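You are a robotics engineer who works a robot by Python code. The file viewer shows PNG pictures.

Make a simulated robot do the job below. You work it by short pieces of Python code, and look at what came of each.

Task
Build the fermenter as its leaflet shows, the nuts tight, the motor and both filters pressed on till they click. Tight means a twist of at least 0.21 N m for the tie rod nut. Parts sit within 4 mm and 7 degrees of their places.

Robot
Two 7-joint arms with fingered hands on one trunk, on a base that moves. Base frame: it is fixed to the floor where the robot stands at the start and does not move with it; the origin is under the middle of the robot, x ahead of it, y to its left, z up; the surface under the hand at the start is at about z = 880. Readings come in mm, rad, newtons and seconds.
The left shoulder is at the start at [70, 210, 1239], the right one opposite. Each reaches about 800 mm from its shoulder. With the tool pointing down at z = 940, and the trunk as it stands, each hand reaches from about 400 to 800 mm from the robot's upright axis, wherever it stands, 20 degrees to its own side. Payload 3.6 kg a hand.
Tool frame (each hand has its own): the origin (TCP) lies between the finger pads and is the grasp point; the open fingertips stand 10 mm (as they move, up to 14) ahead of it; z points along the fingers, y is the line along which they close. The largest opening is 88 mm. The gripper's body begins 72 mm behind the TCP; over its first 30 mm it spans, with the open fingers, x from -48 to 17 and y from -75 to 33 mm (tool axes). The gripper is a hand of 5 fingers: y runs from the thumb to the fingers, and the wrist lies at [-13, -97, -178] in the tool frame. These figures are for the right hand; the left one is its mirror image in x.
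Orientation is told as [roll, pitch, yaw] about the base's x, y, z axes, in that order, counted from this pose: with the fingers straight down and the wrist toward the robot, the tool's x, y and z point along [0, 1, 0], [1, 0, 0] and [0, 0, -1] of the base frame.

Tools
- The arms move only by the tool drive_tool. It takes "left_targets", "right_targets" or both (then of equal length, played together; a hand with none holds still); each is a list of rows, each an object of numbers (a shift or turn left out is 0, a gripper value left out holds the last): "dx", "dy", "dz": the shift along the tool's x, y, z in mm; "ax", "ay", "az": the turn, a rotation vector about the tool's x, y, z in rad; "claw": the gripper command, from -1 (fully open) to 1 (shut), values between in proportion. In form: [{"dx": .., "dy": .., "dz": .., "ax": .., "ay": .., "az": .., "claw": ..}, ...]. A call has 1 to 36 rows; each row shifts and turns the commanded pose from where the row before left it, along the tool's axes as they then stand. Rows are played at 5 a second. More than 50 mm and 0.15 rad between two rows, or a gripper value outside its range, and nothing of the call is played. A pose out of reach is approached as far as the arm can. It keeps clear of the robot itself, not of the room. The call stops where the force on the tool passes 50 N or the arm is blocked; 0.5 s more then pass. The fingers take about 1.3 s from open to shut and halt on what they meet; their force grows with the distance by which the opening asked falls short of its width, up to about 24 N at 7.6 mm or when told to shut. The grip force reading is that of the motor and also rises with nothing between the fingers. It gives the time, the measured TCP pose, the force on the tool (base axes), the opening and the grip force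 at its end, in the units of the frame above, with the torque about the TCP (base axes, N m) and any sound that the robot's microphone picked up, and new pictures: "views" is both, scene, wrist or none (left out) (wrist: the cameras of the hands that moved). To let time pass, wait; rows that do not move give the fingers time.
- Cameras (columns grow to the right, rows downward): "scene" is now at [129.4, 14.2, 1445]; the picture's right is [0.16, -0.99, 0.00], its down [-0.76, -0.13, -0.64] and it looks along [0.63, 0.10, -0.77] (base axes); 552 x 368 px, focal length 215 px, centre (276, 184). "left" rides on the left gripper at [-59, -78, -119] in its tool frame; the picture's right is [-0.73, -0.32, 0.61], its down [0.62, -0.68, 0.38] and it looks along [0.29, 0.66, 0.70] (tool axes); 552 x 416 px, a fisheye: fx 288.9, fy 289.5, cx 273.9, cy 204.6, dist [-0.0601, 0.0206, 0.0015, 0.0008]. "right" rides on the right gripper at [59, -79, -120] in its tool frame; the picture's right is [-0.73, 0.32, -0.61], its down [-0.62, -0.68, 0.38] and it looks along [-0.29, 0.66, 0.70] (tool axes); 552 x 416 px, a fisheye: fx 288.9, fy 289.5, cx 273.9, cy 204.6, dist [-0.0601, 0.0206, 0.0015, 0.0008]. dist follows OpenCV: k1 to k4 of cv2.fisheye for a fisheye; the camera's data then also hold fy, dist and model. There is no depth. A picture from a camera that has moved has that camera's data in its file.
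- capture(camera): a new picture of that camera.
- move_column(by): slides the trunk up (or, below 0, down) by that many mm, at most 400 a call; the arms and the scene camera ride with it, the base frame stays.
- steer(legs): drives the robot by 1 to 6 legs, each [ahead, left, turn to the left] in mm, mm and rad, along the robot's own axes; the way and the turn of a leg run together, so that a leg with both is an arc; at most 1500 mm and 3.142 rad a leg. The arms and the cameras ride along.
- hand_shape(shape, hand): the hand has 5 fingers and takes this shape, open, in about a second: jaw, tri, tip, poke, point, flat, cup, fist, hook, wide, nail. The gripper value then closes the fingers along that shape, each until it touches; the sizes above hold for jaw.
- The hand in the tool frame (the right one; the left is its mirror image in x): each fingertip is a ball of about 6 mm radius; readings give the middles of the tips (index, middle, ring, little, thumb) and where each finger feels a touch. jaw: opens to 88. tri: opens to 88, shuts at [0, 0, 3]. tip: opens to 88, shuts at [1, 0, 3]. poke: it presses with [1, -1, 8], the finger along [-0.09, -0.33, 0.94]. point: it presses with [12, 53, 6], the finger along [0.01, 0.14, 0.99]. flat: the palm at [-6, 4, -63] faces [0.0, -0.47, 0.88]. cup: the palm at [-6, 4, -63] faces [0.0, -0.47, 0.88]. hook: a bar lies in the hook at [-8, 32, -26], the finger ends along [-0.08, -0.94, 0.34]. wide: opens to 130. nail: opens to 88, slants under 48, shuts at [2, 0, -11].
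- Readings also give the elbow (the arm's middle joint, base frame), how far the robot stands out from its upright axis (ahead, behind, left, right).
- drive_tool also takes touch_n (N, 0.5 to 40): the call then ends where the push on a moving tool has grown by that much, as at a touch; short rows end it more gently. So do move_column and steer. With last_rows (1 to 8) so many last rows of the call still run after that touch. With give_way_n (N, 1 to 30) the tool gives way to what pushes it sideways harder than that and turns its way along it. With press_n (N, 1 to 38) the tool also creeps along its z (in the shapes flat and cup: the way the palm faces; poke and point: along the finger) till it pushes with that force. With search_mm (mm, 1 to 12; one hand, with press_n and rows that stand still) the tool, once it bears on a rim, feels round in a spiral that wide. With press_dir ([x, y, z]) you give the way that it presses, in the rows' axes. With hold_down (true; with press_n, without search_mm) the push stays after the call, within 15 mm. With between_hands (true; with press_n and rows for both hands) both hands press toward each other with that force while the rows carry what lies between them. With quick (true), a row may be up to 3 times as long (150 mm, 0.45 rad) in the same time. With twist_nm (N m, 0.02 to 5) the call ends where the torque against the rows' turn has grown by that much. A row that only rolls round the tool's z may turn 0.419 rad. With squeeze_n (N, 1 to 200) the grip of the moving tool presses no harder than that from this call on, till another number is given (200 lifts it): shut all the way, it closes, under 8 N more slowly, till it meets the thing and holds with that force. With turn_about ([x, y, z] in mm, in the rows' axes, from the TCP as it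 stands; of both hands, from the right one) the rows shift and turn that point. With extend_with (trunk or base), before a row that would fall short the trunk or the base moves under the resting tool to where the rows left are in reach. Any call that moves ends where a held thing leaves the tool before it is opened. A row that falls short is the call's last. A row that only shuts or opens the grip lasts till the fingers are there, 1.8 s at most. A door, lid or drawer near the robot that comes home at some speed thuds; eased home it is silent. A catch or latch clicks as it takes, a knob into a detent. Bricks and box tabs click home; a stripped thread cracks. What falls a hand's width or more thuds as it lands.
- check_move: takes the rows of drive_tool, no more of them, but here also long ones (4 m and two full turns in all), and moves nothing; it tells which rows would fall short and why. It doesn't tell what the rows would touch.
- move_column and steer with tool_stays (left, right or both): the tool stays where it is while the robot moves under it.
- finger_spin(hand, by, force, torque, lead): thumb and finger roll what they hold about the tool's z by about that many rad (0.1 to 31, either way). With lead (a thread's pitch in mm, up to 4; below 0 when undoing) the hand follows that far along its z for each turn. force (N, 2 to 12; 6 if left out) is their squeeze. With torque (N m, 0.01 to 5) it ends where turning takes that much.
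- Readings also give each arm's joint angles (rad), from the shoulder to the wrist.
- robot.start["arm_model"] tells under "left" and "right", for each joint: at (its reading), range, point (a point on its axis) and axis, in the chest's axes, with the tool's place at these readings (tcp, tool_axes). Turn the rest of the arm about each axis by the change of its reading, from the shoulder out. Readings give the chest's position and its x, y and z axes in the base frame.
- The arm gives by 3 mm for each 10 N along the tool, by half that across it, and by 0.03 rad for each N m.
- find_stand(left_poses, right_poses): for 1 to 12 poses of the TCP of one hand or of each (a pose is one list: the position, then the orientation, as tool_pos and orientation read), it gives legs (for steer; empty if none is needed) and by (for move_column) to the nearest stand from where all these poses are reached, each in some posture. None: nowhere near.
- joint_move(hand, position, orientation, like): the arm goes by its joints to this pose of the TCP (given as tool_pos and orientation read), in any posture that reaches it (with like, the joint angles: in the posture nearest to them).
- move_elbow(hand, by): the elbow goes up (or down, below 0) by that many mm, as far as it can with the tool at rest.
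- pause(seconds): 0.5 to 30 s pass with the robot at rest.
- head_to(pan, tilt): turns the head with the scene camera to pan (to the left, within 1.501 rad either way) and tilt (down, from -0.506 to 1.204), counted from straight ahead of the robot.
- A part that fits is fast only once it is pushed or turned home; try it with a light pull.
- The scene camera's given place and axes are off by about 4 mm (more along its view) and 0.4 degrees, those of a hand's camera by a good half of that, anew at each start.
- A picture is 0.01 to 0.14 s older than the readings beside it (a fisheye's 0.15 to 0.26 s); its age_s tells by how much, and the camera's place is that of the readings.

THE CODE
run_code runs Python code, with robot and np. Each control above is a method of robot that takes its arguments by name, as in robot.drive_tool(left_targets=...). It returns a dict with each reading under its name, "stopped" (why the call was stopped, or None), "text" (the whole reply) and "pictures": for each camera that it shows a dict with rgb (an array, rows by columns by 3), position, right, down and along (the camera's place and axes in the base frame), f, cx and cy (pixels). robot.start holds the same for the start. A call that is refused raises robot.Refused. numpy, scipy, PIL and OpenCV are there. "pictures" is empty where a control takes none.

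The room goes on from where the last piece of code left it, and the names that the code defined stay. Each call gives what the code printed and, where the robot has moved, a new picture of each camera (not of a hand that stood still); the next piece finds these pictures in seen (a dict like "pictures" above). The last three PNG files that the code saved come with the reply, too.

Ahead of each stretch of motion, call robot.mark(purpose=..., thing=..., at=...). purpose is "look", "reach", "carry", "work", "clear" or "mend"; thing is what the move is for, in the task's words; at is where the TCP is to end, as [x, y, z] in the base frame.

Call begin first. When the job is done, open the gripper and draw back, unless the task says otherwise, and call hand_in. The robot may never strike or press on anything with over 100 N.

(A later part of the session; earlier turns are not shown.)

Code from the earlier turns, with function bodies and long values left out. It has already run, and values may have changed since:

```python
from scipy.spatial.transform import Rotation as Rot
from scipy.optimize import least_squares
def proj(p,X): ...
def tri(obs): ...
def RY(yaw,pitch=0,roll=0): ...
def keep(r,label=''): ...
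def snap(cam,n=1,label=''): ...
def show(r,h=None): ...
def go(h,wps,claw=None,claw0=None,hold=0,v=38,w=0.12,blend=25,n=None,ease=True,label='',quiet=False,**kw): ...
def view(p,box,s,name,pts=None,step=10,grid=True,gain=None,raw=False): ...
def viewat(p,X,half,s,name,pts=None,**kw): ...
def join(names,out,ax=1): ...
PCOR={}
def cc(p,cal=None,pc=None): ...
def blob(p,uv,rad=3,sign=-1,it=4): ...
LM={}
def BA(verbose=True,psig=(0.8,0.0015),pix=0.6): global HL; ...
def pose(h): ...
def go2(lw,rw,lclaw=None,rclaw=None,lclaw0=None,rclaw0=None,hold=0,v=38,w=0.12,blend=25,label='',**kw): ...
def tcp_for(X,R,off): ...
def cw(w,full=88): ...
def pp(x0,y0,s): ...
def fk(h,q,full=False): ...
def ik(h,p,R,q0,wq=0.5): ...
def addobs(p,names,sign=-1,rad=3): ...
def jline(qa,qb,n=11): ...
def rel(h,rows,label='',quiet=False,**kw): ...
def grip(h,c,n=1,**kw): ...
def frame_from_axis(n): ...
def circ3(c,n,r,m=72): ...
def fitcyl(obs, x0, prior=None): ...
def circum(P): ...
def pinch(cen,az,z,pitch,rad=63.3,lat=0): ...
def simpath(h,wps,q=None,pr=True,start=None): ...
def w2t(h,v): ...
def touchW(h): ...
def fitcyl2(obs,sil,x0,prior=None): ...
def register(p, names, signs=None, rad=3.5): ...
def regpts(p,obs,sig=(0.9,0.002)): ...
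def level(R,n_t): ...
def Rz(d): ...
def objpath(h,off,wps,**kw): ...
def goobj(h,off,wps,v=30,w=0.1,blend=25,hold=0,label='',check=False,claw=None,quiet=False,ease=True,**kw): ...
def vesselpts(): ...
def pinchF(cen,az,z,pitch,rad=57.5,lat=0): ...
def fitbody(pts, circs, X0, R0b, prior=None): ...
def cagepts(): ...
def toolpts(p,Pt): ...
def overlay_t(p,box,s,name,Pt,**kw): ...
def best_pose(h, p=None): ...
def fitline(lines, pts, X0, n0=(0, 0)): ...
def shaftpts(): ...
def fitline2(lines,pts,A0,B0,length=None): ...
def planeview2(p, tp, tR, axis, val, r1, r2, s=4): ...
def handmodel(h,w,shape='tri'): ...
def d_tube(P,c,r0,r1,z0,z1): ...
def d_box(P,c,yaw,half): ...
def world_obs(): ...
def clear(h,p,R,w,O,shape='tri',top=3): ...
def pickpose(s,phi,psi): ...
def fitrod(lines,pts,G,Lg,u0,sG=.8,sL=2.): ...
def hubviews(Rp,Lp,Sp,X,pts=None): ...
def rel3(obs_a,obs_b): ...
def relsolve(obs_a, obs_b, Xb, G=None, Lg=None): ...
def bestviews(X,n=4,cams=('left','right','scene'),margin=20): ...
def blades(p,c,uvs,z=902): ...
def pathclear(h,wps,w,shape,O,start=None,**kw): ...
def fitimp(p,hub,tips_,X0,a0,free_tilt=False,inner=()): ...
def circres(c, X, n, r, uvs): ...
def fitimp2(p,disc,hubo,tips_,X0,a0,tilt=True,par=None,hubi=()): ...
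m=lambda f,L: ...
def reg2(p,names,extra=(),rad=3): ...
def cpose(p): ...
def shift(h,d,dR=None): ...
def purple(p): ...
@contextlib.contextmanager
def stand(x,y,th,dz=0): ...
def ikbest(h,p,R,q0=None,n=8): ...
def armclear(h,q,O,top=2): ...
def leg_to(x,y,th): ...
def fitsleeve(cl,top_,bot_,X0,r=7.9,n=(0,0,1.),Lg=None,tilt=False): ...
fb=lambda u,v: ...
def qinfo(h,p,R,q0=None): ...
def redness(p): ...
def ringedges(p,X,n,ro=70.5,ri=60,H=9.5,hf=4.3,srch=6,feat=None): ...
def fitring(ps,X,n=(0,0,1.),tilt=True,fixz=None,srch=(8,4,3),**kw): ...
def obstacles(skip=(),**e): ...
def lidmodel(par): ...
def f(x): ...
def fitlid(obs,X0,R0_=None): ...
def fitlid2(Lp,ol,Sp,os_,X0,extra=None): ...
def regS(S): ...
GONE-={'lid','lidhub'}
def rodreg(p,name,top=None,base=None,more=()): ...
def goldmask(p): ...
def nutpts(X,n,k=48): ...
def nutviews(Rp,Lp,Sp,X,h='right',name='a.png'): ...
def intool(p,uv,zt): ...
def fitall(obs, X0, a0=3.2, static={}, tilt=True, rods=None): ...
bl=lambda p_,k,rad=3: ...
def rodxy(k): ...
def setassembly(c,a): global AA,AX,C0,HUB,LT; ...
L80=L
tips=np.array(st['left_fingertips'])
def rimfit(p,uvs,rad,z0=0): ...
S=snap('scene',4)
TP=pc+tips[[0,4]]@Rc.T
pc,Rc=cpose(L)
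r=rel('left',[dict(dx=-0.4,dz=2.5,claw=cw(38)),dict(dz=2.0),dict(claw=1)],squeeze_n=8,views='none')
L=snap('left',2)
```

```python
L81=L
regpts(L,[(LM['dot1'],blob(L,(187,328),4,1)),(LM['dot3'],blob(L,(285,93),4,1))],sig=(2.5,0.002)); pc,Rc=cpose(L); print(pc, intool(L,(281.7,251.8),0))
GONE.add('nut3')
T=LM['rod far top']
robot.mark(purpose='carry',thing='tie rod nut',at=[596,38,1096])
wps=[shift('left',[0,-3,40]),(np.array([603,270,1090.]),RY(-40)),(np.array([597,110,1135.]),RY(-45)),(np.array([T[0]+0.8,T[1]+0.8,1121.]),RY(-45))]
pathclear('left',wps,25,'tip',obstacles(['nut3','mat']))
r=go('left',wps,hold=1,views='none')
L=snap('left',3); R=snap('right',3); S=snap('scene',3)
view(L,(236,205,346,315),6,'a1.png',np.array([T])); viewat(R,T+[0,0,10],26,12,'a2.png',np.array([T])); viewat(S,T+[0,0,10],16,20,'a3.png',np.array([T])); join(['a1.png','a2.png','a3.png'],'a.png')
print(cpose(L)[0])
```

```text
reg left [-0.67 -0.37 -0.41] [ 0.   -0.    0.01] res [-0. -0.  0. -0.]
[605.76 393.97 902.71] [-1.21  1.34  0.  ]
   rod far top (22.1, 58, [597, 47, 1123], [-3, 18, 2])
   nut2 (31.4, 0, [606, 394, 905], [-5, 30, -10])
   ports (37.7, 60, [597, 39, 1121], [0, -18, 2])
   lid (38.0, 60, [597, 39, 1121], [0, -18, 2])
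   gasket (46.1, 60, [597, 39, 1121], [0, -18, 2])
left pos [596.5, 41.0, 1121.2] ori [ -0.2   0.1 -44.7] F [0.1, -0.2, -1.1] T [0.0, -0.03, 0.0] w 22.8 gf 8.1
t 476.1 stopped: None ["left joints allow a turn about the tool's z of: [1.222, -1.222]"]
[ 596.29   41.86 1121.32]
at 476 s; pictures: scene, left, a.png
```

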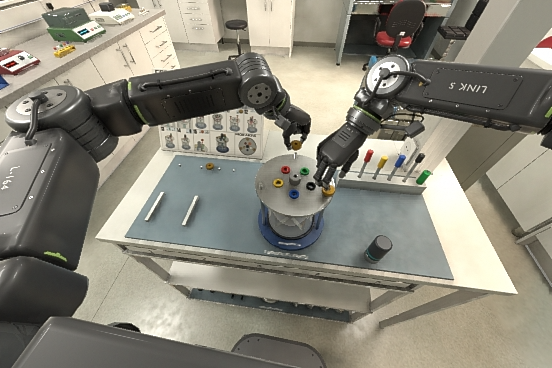

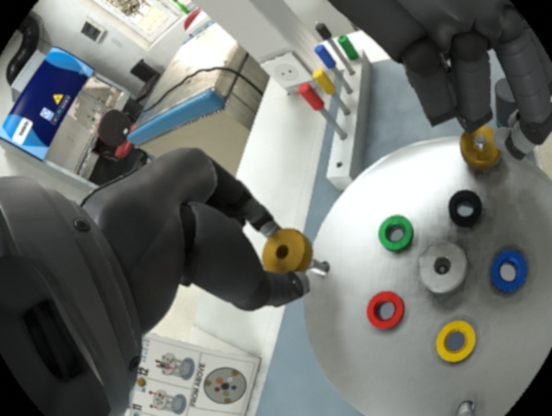

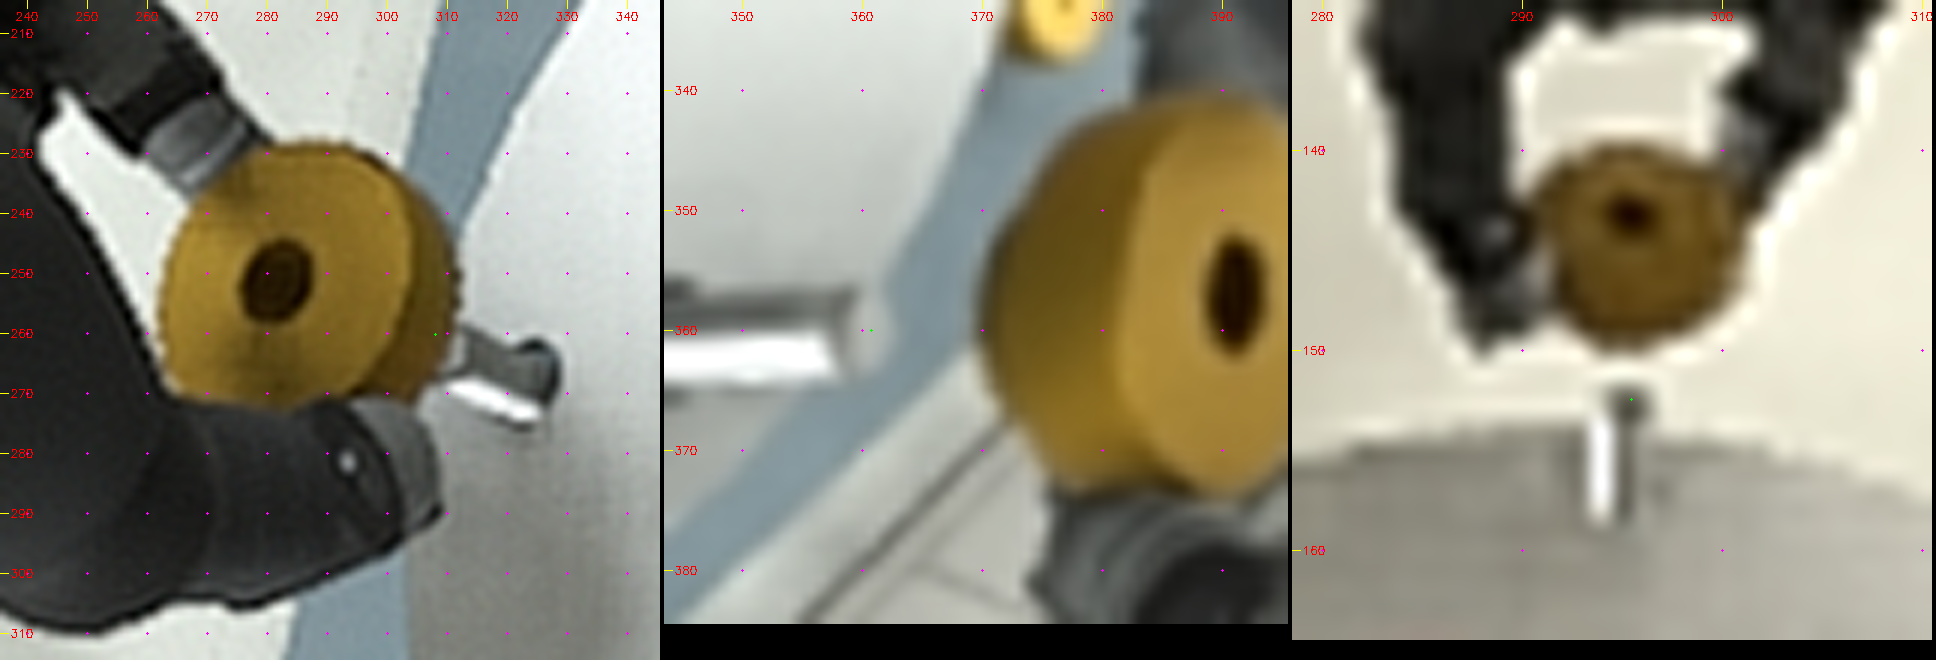

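```python
def reloff(T,obs):
    # obs: (pic, uv of target, uv of mover)
    def f(d): return np.concatenate([((proj(cc(p),T+d)[0]-proj(cc(p),T)[0])-(np.array(b)-np.array(a)))/(0.25 if p['cam']=='scene' else 0.4) for p,a,b in obs])
    s=least_squares(f,[0,0,20.]); print('offset',s.x.round(2),'res',s.fun.round(1)); return s.x
d=reloff(T,[(L,(308.7,263.2),(281.6,251.3)),(R,(360.5,360.2),(391.1,357)),(S,(295.3,152.8),(295.4,143.2))])
print(tri([(cc(L),(308.7,263.2)),(cc(R),(360.5,360.2)),(cc(S),(295.3,152.8))]))
print(tri([(cc(L),(281.6,251.3)),(cc(R),(391.1,357)),(cc(S),(295.4,143.2))]))
```

```text
offset [-0.55  0.71 30.97] res [-1.   0.3 -0.1 -0.6  1.9  1.9]
(array([ 596.17,   39.14, 1092.05]), [[-0.4, -1.0], [-0.4, -0.2], [-0.2, -0.0]])
(array([ 595.92,   40.21, 1123.43]), [[-1.5, -0.1], [-0.1, -0.4], [0.1, 0.2]])
at 476 s; pictures: none, as the robot has not moved
```

```python
p0,R0=pose('left')
r=go('left',[shift('left',[0.4,-0.9,-10]),shift('left',[0.4,-0.9,-33])],v=4,ease=False,touch_n=3,views='none')
print(pose('left')[0]-p0, r['left_fingertips'])
L=snap('left',3); R=snap('right',3); S=snap('scene',3)
def nv(T,own='left'):
    o_,x_=(L,R) if own=='left' else (R,L)
    view(o_,(236,205,346,315) if own=='left' else (206,210,316,320),6,'a1.png',np.array([T])); viewat(x_,T,26,12,'a2.png',np.array([T])); viewat(S,T,16,20,'a3.png',np.array([T])); join(['a1.png','a2.png','a3.png'],'a.png')
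nv(T); print(cpose(L)[0])
```

```text
left pos [597.3, 37.6, 1090.8] ori [ -0.1   0.1 -44.8] F [-2.4, -0.9, 0.6] T [-0.02, -0.01, -0.01] w 22.4 gf 8.4
t 478.6 stopped: stopped in row 9 (left hand): the force on the tool changed by as much as was asked; the commanded pose now lies on the row's line, as far along as the tool got ["left joints allow a turn about the tool's z of: [1.222, -1.396]", "stopped in row 9 (left hand): the force on the tool changed by as much as was asked; the commanded pose now lies on the row's line, as far along as the tool got"]
[  0.8  -3.4 -30.4] [[-0.1, 17.1, 2.9], [7.1, -2.1, -48.5], [21.3, -3.9, -54.8], [31.1, -5.6, -58.4], [-0.1, -19.8, 2.7]]
[ 597.83   39.05 1091.94]
at 479 s; pictures: scene, left, a.png
```

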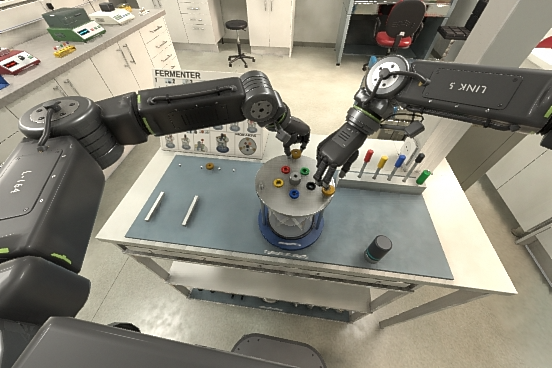

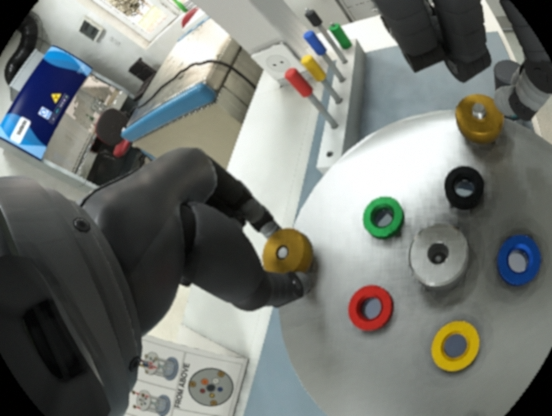

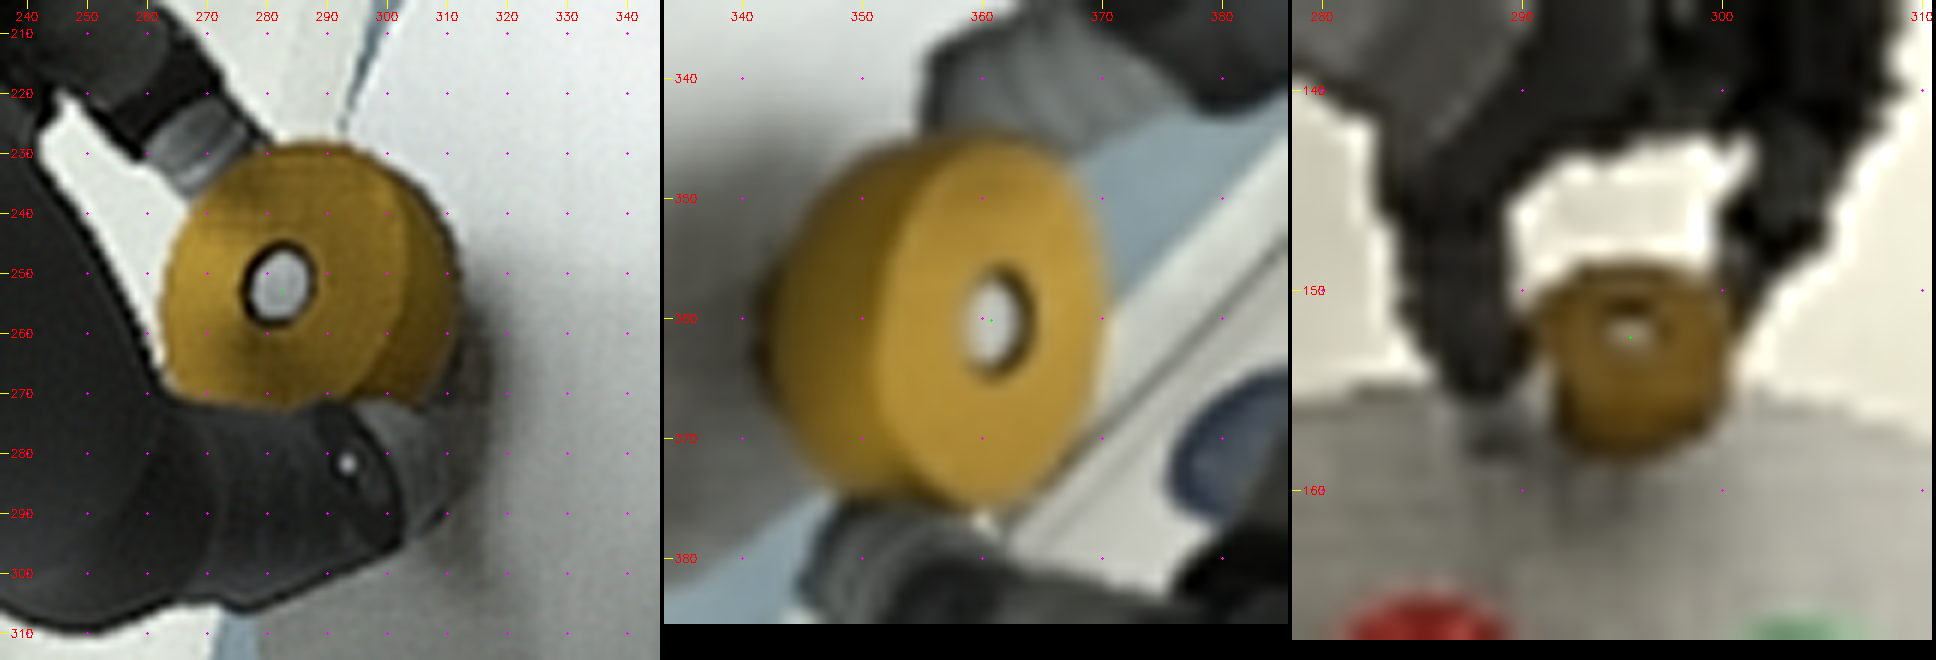

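```python
robot.mark(purpose='work',thing='tie rod nut',at=[597,38,1087])
r=keep(robot.finger_spin(hand='left',by=19,force=6,torque=0.07,lead=1.25)); show(r,'left')
L=snap('left',3); R=snap('right',3); S=snap('scene',3); nv(T); print(cpose(L)[0], r['left_fingertips'])
```

```text
left pos [599.1, 39.8, 1087.2] ori [ -0.1   0.1 -44.8] F [-0.7, -0.7, -0.2] T [-0.02, -0.01, 0.04] w 33.3 gf 0.1
t 532.1 stopped: None ['fingers rolled: 19.024', 'strokes: 27']
[ 598.42   39.73 1088.  ] [[-1.4, 22.1, 3.1], [6.8, -3.2, -43.1], [21.1, -5.3, -49.0], [30.3, -6.2, -55.1], [2.0, -24.9, 2.5]]
at 532 s; pictures: scene, left, a.png
```

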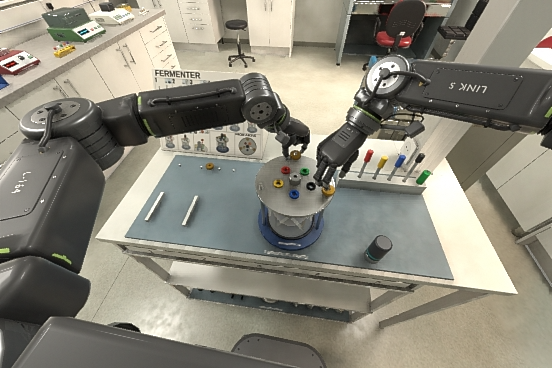

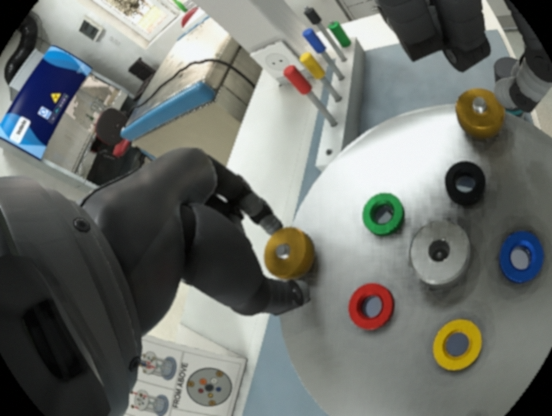

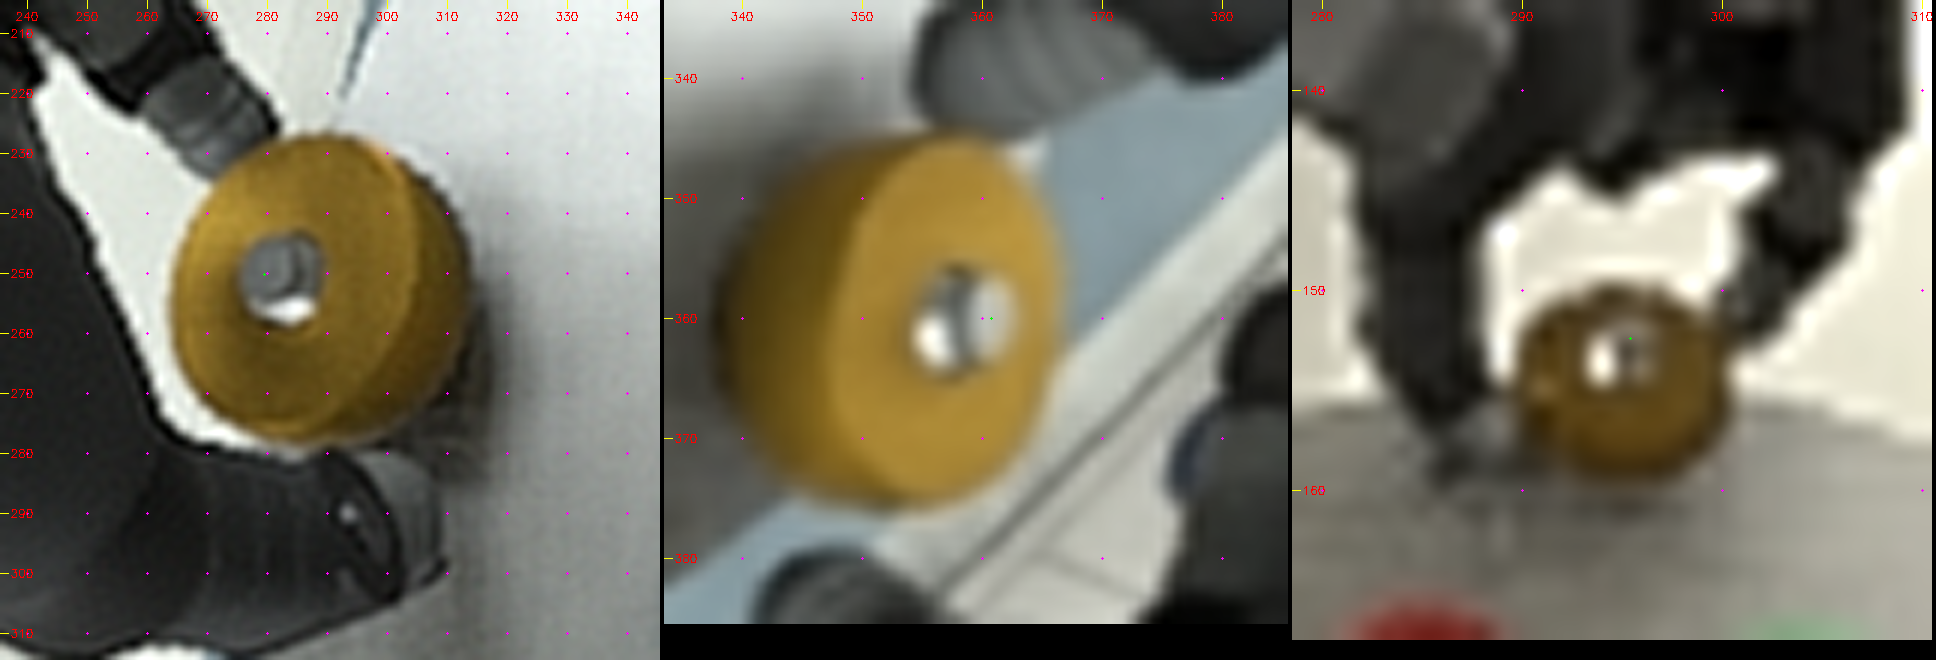

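```python
Lprev=L
r=keep(robot.finger_spin(hand='left',by=6.3,force=6,torque=0.07,lead=1.25)); show(r,'left')
L=snap('left',3); R=snap('right',3); S=snap('scene',3); nv(T); print(cpose(L)[0], r['left_fingertips'])
viewat(L,LM['rod right top'],30,12,'b.png')
```

```text
left pos [598.5, 39.3, 1086.5] ori [ -0.1   0.1 -44.8] F [0.0, -0.7, -0.1] T [-0.01, 0.04, -0.03] w 26.5 gf 0.1
t 558.8 stopped: None ['fingers rolled: 6.318', 'strokes: 12']
[ 599.31   40.68 1086.88] [[0.4, 18.8, 3.8], [6.7, -1.7, -42.8], [21.2, -6.1, -49.8], [30.4, -6.1, -54.0], [3.1, -20.5, 1.8]]
at 559 s; pictures: scene, left, a.png, b.png
```

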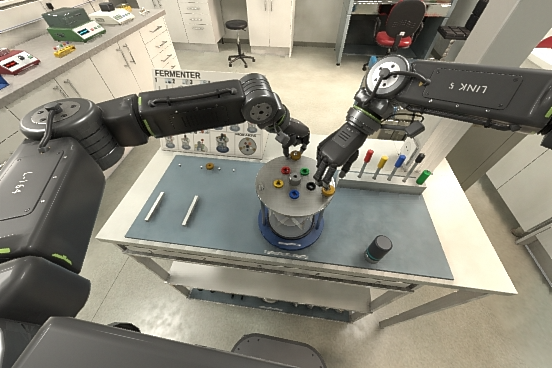

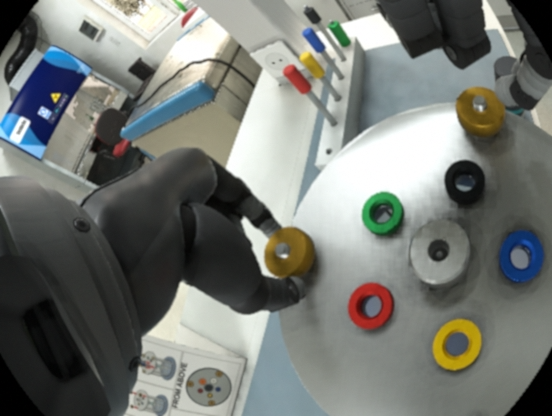

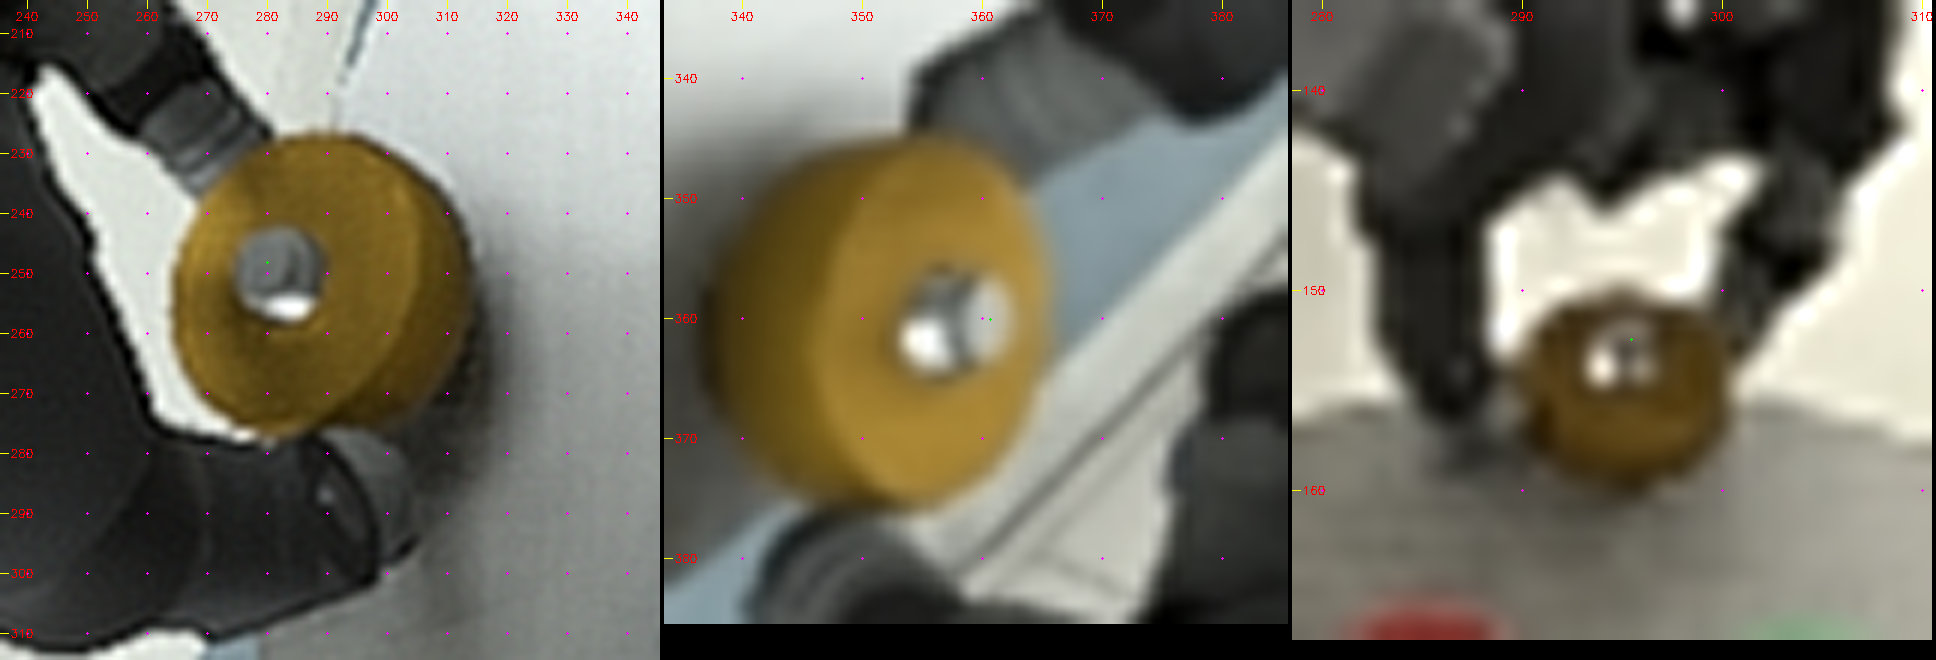

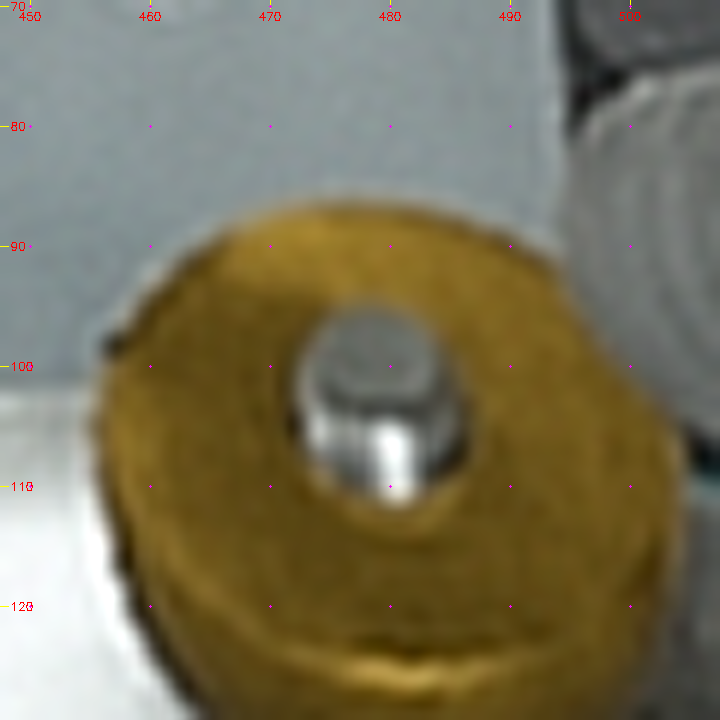

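```python
def pxmm(p,T): return proj(cc(p),T-[0,0,1.])[0]-proj(cc(p),T)[0]
a=pxmm(L,LM['rod right top']); b=pxmm(R,LM['rod far top']); print(a,b)
print('right nut',np.dot(np.array([479.6,105])-[478.7,99.3],a)/np.dot(a,a),'far nut',np.dot(np.array([356,360.6])-[360.5,360.1],b)/np.dot(b,b))
view(R,(325,335,385,395),14,'a.png'); print(r['text'][-600:])
```

```text
[0.14 1.26] [-0.92  0.06]
right nut 4.545228143392832 far nut 4.927567062241927
idth: 36.7
right_gripper_force: 0.0
right_shape: tri
right_fingertips: [[7.8, 24.6, 4.1], [-6.9, 24.2, 3.3], [-21.1, -6.6, -46.4], [-29.5, -6.9, -52.7], [-0.4, -26.1, 3.0]]
right_joint angles: [1.894, 0.536, -1.923, 1.573, -0.639, 1.309, 1.62]
right_elbow: [382.0, -340.0, 1348.2]
trunk travel left (down, up): [-803.0, 137.0]
robot x, y, heading: [38.5, -1.1, 0.02]
stands out: [612.0, 267.0, 419.0, 418.0]
chest position: [42.9, -2.6, 1267.9]
chest axes: [[0.9998, 0.0209, -0.0034], [-0.0209, 0.9998, -0.0002], [0.0034, 0.0002, 1.0]]
head pan, tilt: [0.164, 0.871]
fingers rolled: 6.318
strokes: 12
at 559 s; pictures: a.png
```

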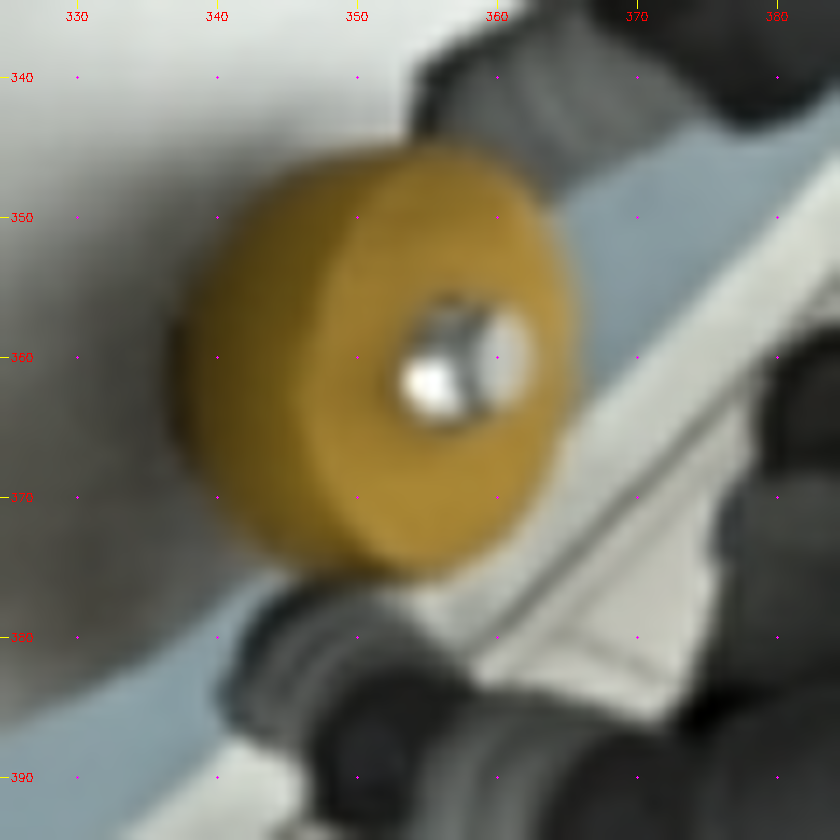

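```python
robot.mark(purpose='clear',thing='tie rod nut',at=[598,45,1125])
r=rel('left',[dict(claw=cw(40))],views='none',quiet=True)
robot.mark(purpose='reach',thing='tie rod nut',at=[678,360,903])
N2=LM['nut2']
wps=[shift('left',[0,0,22]),(np.array([612,110,1128.]),RY(-40)),(np.array([665,320,1040.]),RY(-20)),(np.array([N2[0],N2[1],935.]),RY(-15))]
pathclear('left',wps,42,'tip',obstacles(['nut3','mat','rod far top']))
r=go('left',wps,claw=cw(42),hold=1,blend=18,views='none')
L=snap('left',3); S=snap('scene',3); L82=L
view(L,(236,205,346,315),8,'a.png',np.array([N2])); print(cpose(L)[0],proj(cc(L),N2))
for k in ('dot1','dot2','dot3'):
    uv=proj(cc(L),LM[k])[0]; print(k,uv.round(1))
```

```text
lid (7.4, 0, [599, 39, 1090], [0, -27, 2])
   gasket (20.2, 0, [599, 39, 1090], [-3, 27, 2])
   nut2 (24.9, 56, [678, 360, 935], [0, -27, 2])
   glass (26.9, 0, [599, 39, 1090], [-3, 27, 2])
   ports (27.7, 0, [599, 39, 1090], [-3, 27, 2])
left pos [430.5, 322.9, 933.1] ori [ -0.2  -0.2 -15.3] F [0.4, -1.3, 0.3] T [0.03, -0.03, 0.01] w 42.2 gf 0.1
t 564.1 stopped: None ["left joints allow a turn about the tool's z of: [0.175, -0.873]"]
[430.13 324.36 933.1 ] [[176.74 162.82]]
dot1 [138.3 236.6]
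dot2 [168.3 186.9]
dot3 [222.9 109.4]
at 566 s; pictures: scene, left, a.png
```

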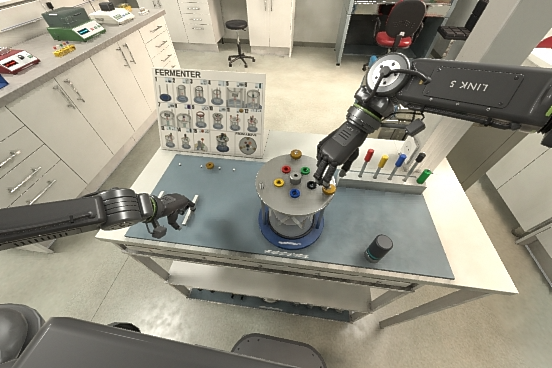

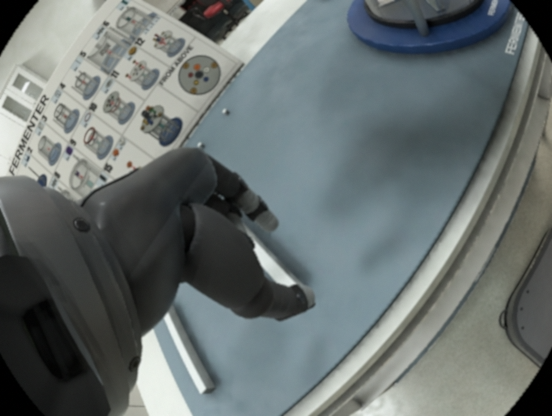

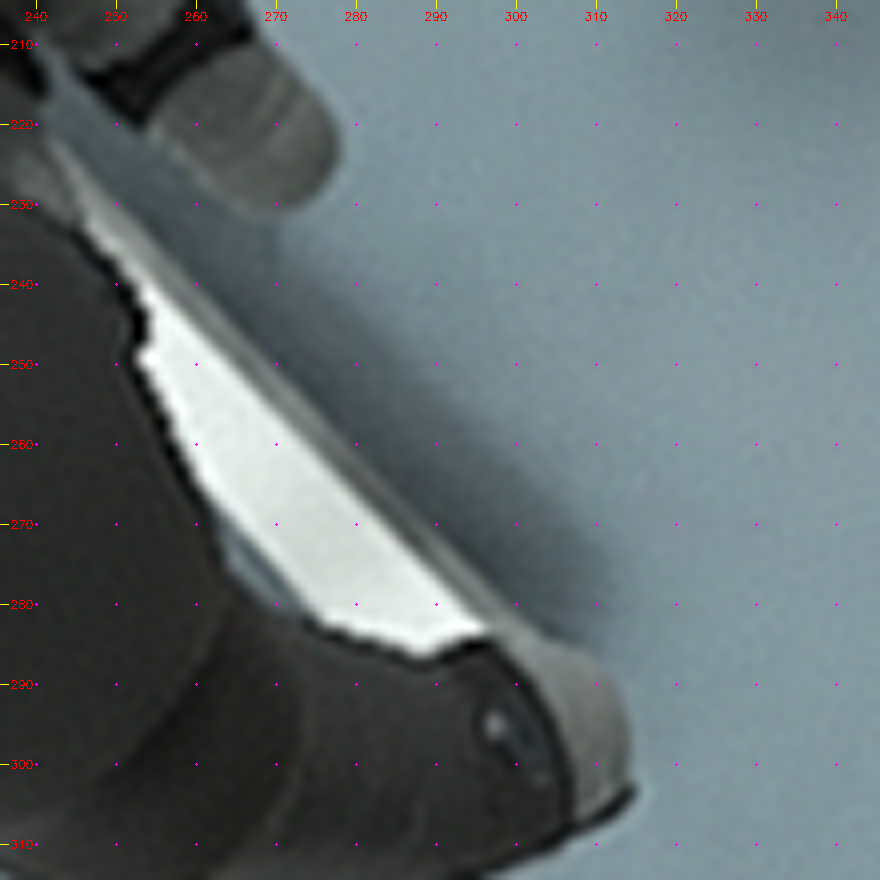

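```python
print(R0.round(3))
# which global names do my helpers depend on?
import types,builtins
used={}
def names(co):
    s=set(co.co_names)
    for c in co.co_consts:
        if isinstance(c,types.CodeType): s|=names(c)
    return s
for k,v in list(globals().items()):
    if isinstance(v,types.FunctionType) and v.__globals__ is globals():
        for nme in names(v.__code__):
            if nme in globals() and not isinstance(globals()[nme],(types.FunctionType,types.ModuleType,type)): used.setdefault(nme,[]).append(k)
print({k:v[:6] for k,v in used.items()})
```

```text
[[ 0.7   0.71 -0.  ]
 [ 0.71 -0.7  -0.  ]
 [-0.   -0.   -1.  ]]
{'T': ['camR', 'R2o', 'rows_from', 'path', 'toolcam', 'tipsW'], 'c_': ['proj', 'ortho', 'circ', 'planeview', 'planeview2'], 'R0': ['o2R', 'R2o', 'pickpose'], 'st': ['pose', 'keep', 'fk', 'grip', 'simpath', 'touchW'], 'P0': ['vcam', 'tcam'], 'MOUNT': ['vcam', 'tcam', 'tcp_of', 'simpath'], 'L61': ['f'], 'o50': ['f'], 'o60': ['f'], 'o61': ['f'], 'L50': ['f'], 'L60': ['f'], 'PICS': ['keep', 'snap', 'BA', 'bestviews'], 'robot': ['snap', 'go', 'chk', 'go2', 'rel', 'goobj'], 'r_': ['path', 'BA', 'ik', 'regpts', 'fitbody', 'fitline'], 'LF': ['rect'], 'PCOR': ['cc', 'BA', 'regpts', 'reg2', 'fitlid2', 'fitall'], 'CAL': ['cc', 'BA', 'tcam'], 'SAMEXY': ['BA'], 'x': ['BA', 'fitcirc_pts', 'ik', 'fitcyl', 'fitcyl2', 'regpts'], 'Mx': ['BA'], 'PRIOR': ['BA'], 'OBS': ['BA', 'addobs'], 'SAMEZ': ['BA'], 'LM': ['BA', 'addobs', 'register', 'world_obs', 'reg2', '_ob'], 'HL': ['BA'], 'HAND': ['BA'], 'AM': ['fk', 'ik', 'ikbest', 'qinfo'], 'VB_t': ['vesselpts'], 'VN_t': ['vesselpts'], 'ARM': ['cagepts'], 'CB_t': ['cagepts'], 'CR_t': ['cagepts'], 'SN_t': ['shaftpts'], 'HUB': ['shaftpts', '_ob', 'setassembly'], 'SB_t': ['shaftpts'], 'C0': ['world_obs', '_ob', 'setassembly'],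 'azs': ['pickpose'], 'u': ['pickpose'], 'B': ['pickpose'], 'EXTRA': ['obstacles'], 'PC': ['purple'], 'GONE': ['_ob'], 'LID': ['fitlid', 'fitlid2', 'fitall', 'rodxy'], 'AX': ['rodxy', 'setassembly'], 'AA': ['rodxy', 'setassembly'], 'LT': ['setassembly'], 'R': ['nv'], 'L': ['nv'], 'S': ['nv']}
at 566 s; pictures: none, as the robot has not moved
```

```python
R0=np.array([[0,1,0],[1,0,0],[0,0,-1.]])
def o2R(o,_B=np.array([[0,1,0],[1,0,0],[0,0,-1.]])): return Rot.from_euler('xyz',o).as_matrix()@_B
def R2o(R,_B=np.array([[0,1,0],[1,0,0],[0,0,-1.]])): return Rot.from_matrix(R@_B.T).as_euler('xyz')
print(pose('left')[1].round(2), cpose(L)[1].round(2))
robot.mark(purpose='reach',thing='tie rod nut',at=[678,360,903])
wps=[(np.array([560,345,945.]),RY(-15)),(np.array([N2[0],N2[1],935.]),RY(-15))]
pathclear('left',wps,42,'tip',obstacles(['nut3','mat']))
r=go('left',wps,hold=1,views='none')
L=snap('left',3); S=snap('scene',3); L82=L
view(L,(236,205,346,315),8,'a.png',np.array([N2])); print(cpose(L)[0],proj(cc(L),N2))
for k in ('dot1','dot2','dot3'):
    uv=proj(cc(L),LM[k])[0]; print(k,uv.round(1))
```

```text
[[ 0.26  0.96  0.  ]
 [ 0.96 -0.26 -0.  ]
 [-0.    0.   -1.  ]] [[ 0.27  0.96  0.  ]
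 [ 0.96 -0.27 -0.01]
 [-0.01  0.   -1.  ]]
   nut2 (24.1, 29, [661, 358, 936], [-3, 27, 2])
   lid (162.1, 18, [575, 347, 943], [-66, -85, -130])
   rod left top (176.3, 14, [543, 342, 943], [-66, -85, -129])
   base (176.5, 0, [434, 324, 933], [-5, 37, -6])
   gasket (189.6, 18, [575, 347, 943], [-66, -85, -129])
left pos [675.9, 360.7, 936.3] ori [  0.1   0.1 -14.8] F [0.5, 0.0, 0.2] T [0.02, -0.02, 0.0] w 42.2 gf 0.1
t 569.8 stopped: None ["left joints allow a turn about the tool's z of: [0.0, 0.0]"]
[675.45 361.51 935.72] [[308.   262.55]]
dot1 [222.8 376.9]
dot2 [287.3 304.9]
dot3 [395.7 158. ]
at 570 s; pictures: scene, left, a.png
```

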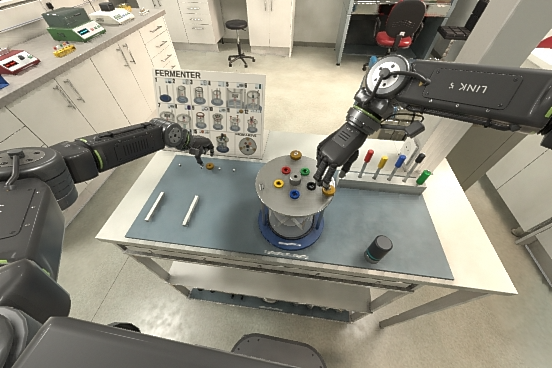

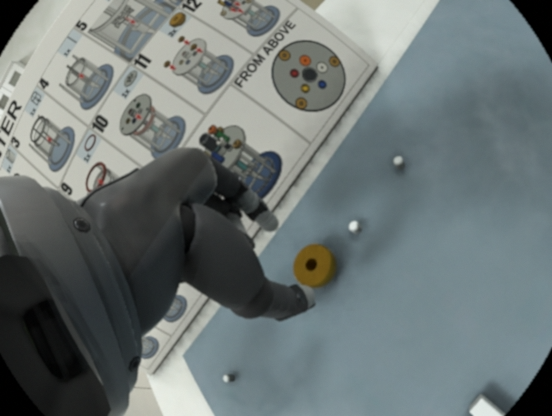

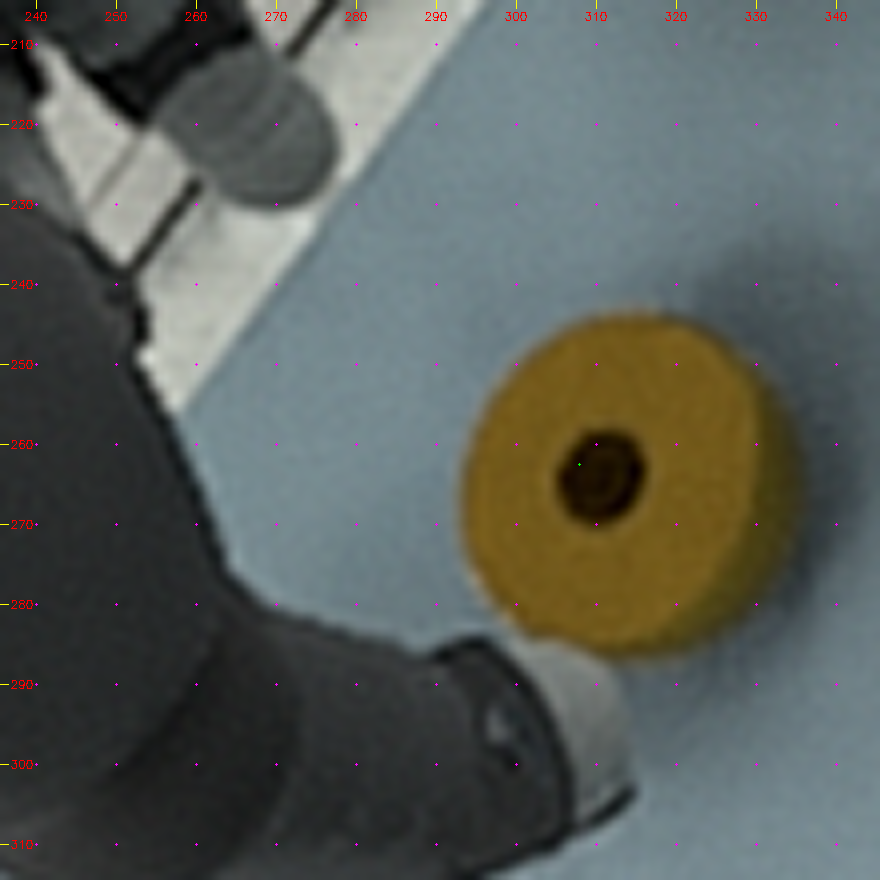

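```python
regpts(L,[(LM['dot1'],blob(L,(228,378),4,1)),(LM['dot3'],blob(L,(398,161),4,1)),(LM['nut2'],(310.6,264.2))],sig=(2.5,0.002))
pc,Rc=cpose(L); print(pc,Rc.T@(LM['nut2']-pc))
tgt=tcp_for(LM['nut2'],Rc,[-1.0,0,-1.0]); d=tgt-pc; print(d)
r=go('left',[shift('left',[d[0],d[1],-12]),shift('left',d)],claw=cw(39),v=14,hold=1,views='none')
L=snap('left',2); print(cpose(L)[0]); view(L,(236,205,346,315),8,'a.png')
for k in ('dot1','dot3'):
    uv=proj(cc(L),LM[k])[0]; print(k,uv.round(1))
```

```text
reg left [-1.49 -0.96 -0.03] [ 0.02 -0.    0.07] res [-0.1 -0.1  0.4  0.2 -0.3 -0.2]
[676.7  361.67 937.04] [-1.63  1.39 31.87]
[  1.13  -0.88 -32.87]
left pos [678.6, 359.4, 904.3] ori [  0.1   0.1 -14.8] F [0.4, 1.1, 0.7] T [-0.01, -0.01, -0.02] w 38.4 gf 0.1
t 571.0 stopped: None ["left joints allow a turn about the tool's z of: [0.0, 0.0]"]
[679.06 359.92 905.  ]
dot1 [193.4 382.4]
dot3 [384.6 136.1]
at 571 s; pictures: scene, left, a.png
```

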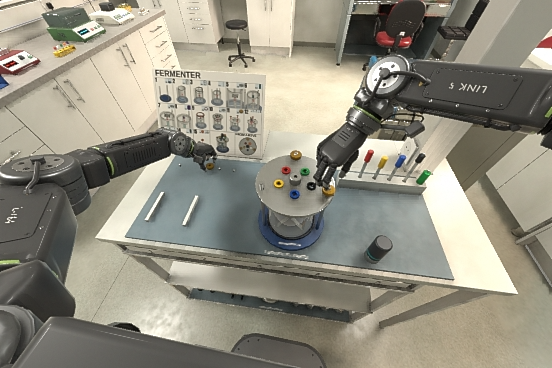

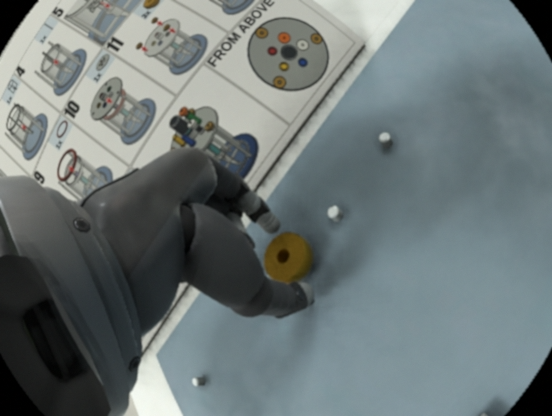

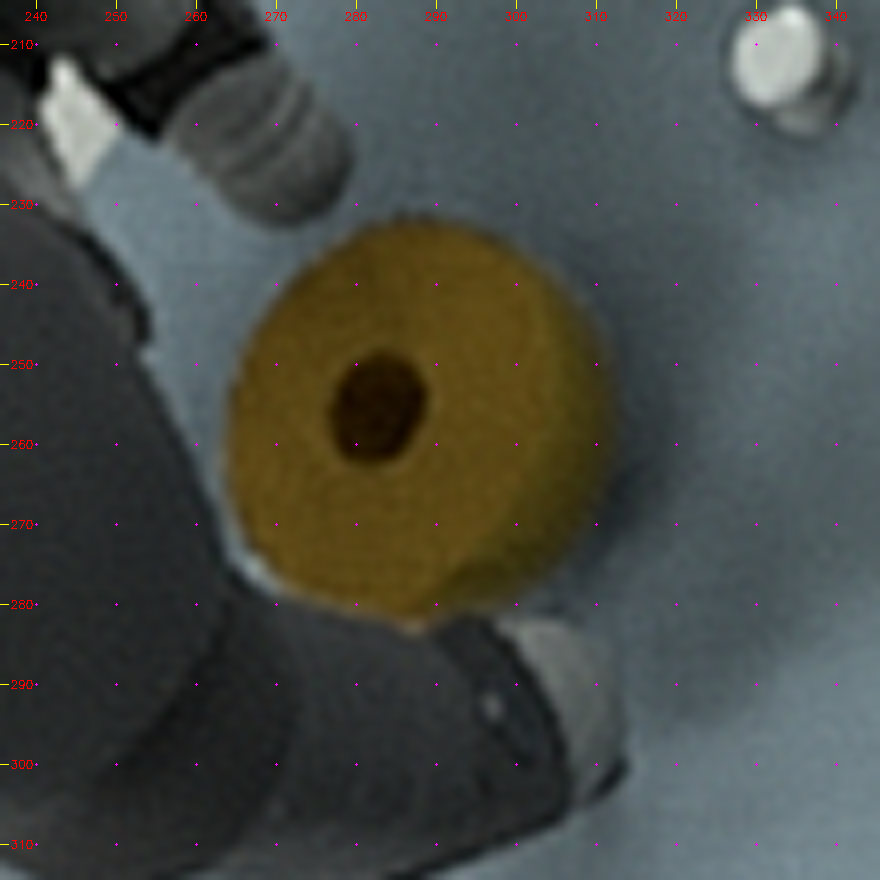

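```python
regpts(L,[(LM['dot1'],blob(L,(197.5,381.5),4,1)),(LM['dot3'],blob(L,(384.5,137.5),4,1)),(LM['nut2'],(282.8,255.5))],sig=(2.5,0.002))
pc,Rc=cpose(L); e=Rc.T@(LM['nut2']-pc); print(pc,e)
dd=e-np.array([-1,0,-0.5]); print(dd); assert np.abs(dd).max()<4
r=rel('left',[dict(dx=float(dd[0]),dy=float(dd[1]),dz=float(dd[2]),claw=cw(37)),dict(claw=1)],squeeze_n=8,views='none'); print(r['left_fingertips'],r.get('left_touch'))
L=snap('left',2); view(L,(236,205,346,315),8,'a.png')
```

```text
reg left [-0.26  0.45 -0.53] [-0.01 -0.01  0.04] res [-0.1  0.1  0.1  0.2 -0.1 -0.3]
[678.59 360.42 905.37] [-0.84 -0.83  0.2 ]
[ 0.16 -0.83  0.7 ]
left pos [678.0, 359.0, 903.9] ori [  0.1   0.  -14.8] F [0.5, -0.6, 0.1] T [-0.01, -0.01, 0.0] w 24.6 gf 7.5
t 572.6 stopped: None ["left joints allow a turn about the tool's z of: [0.0, 0.0]"]
[[0.4, 18.1, 3.6], [6.9, -4.1, -45.4], [20.8, -6.1, -50.3], [29.2, -6.5, -57.1], [0.5, -18.4, 1.8]] [[-0.1, 14.3, 3.2], None, None, None, [-0.2, -15.3, 2.0]]
at 573 s; pictures: scene, left, a.png
```

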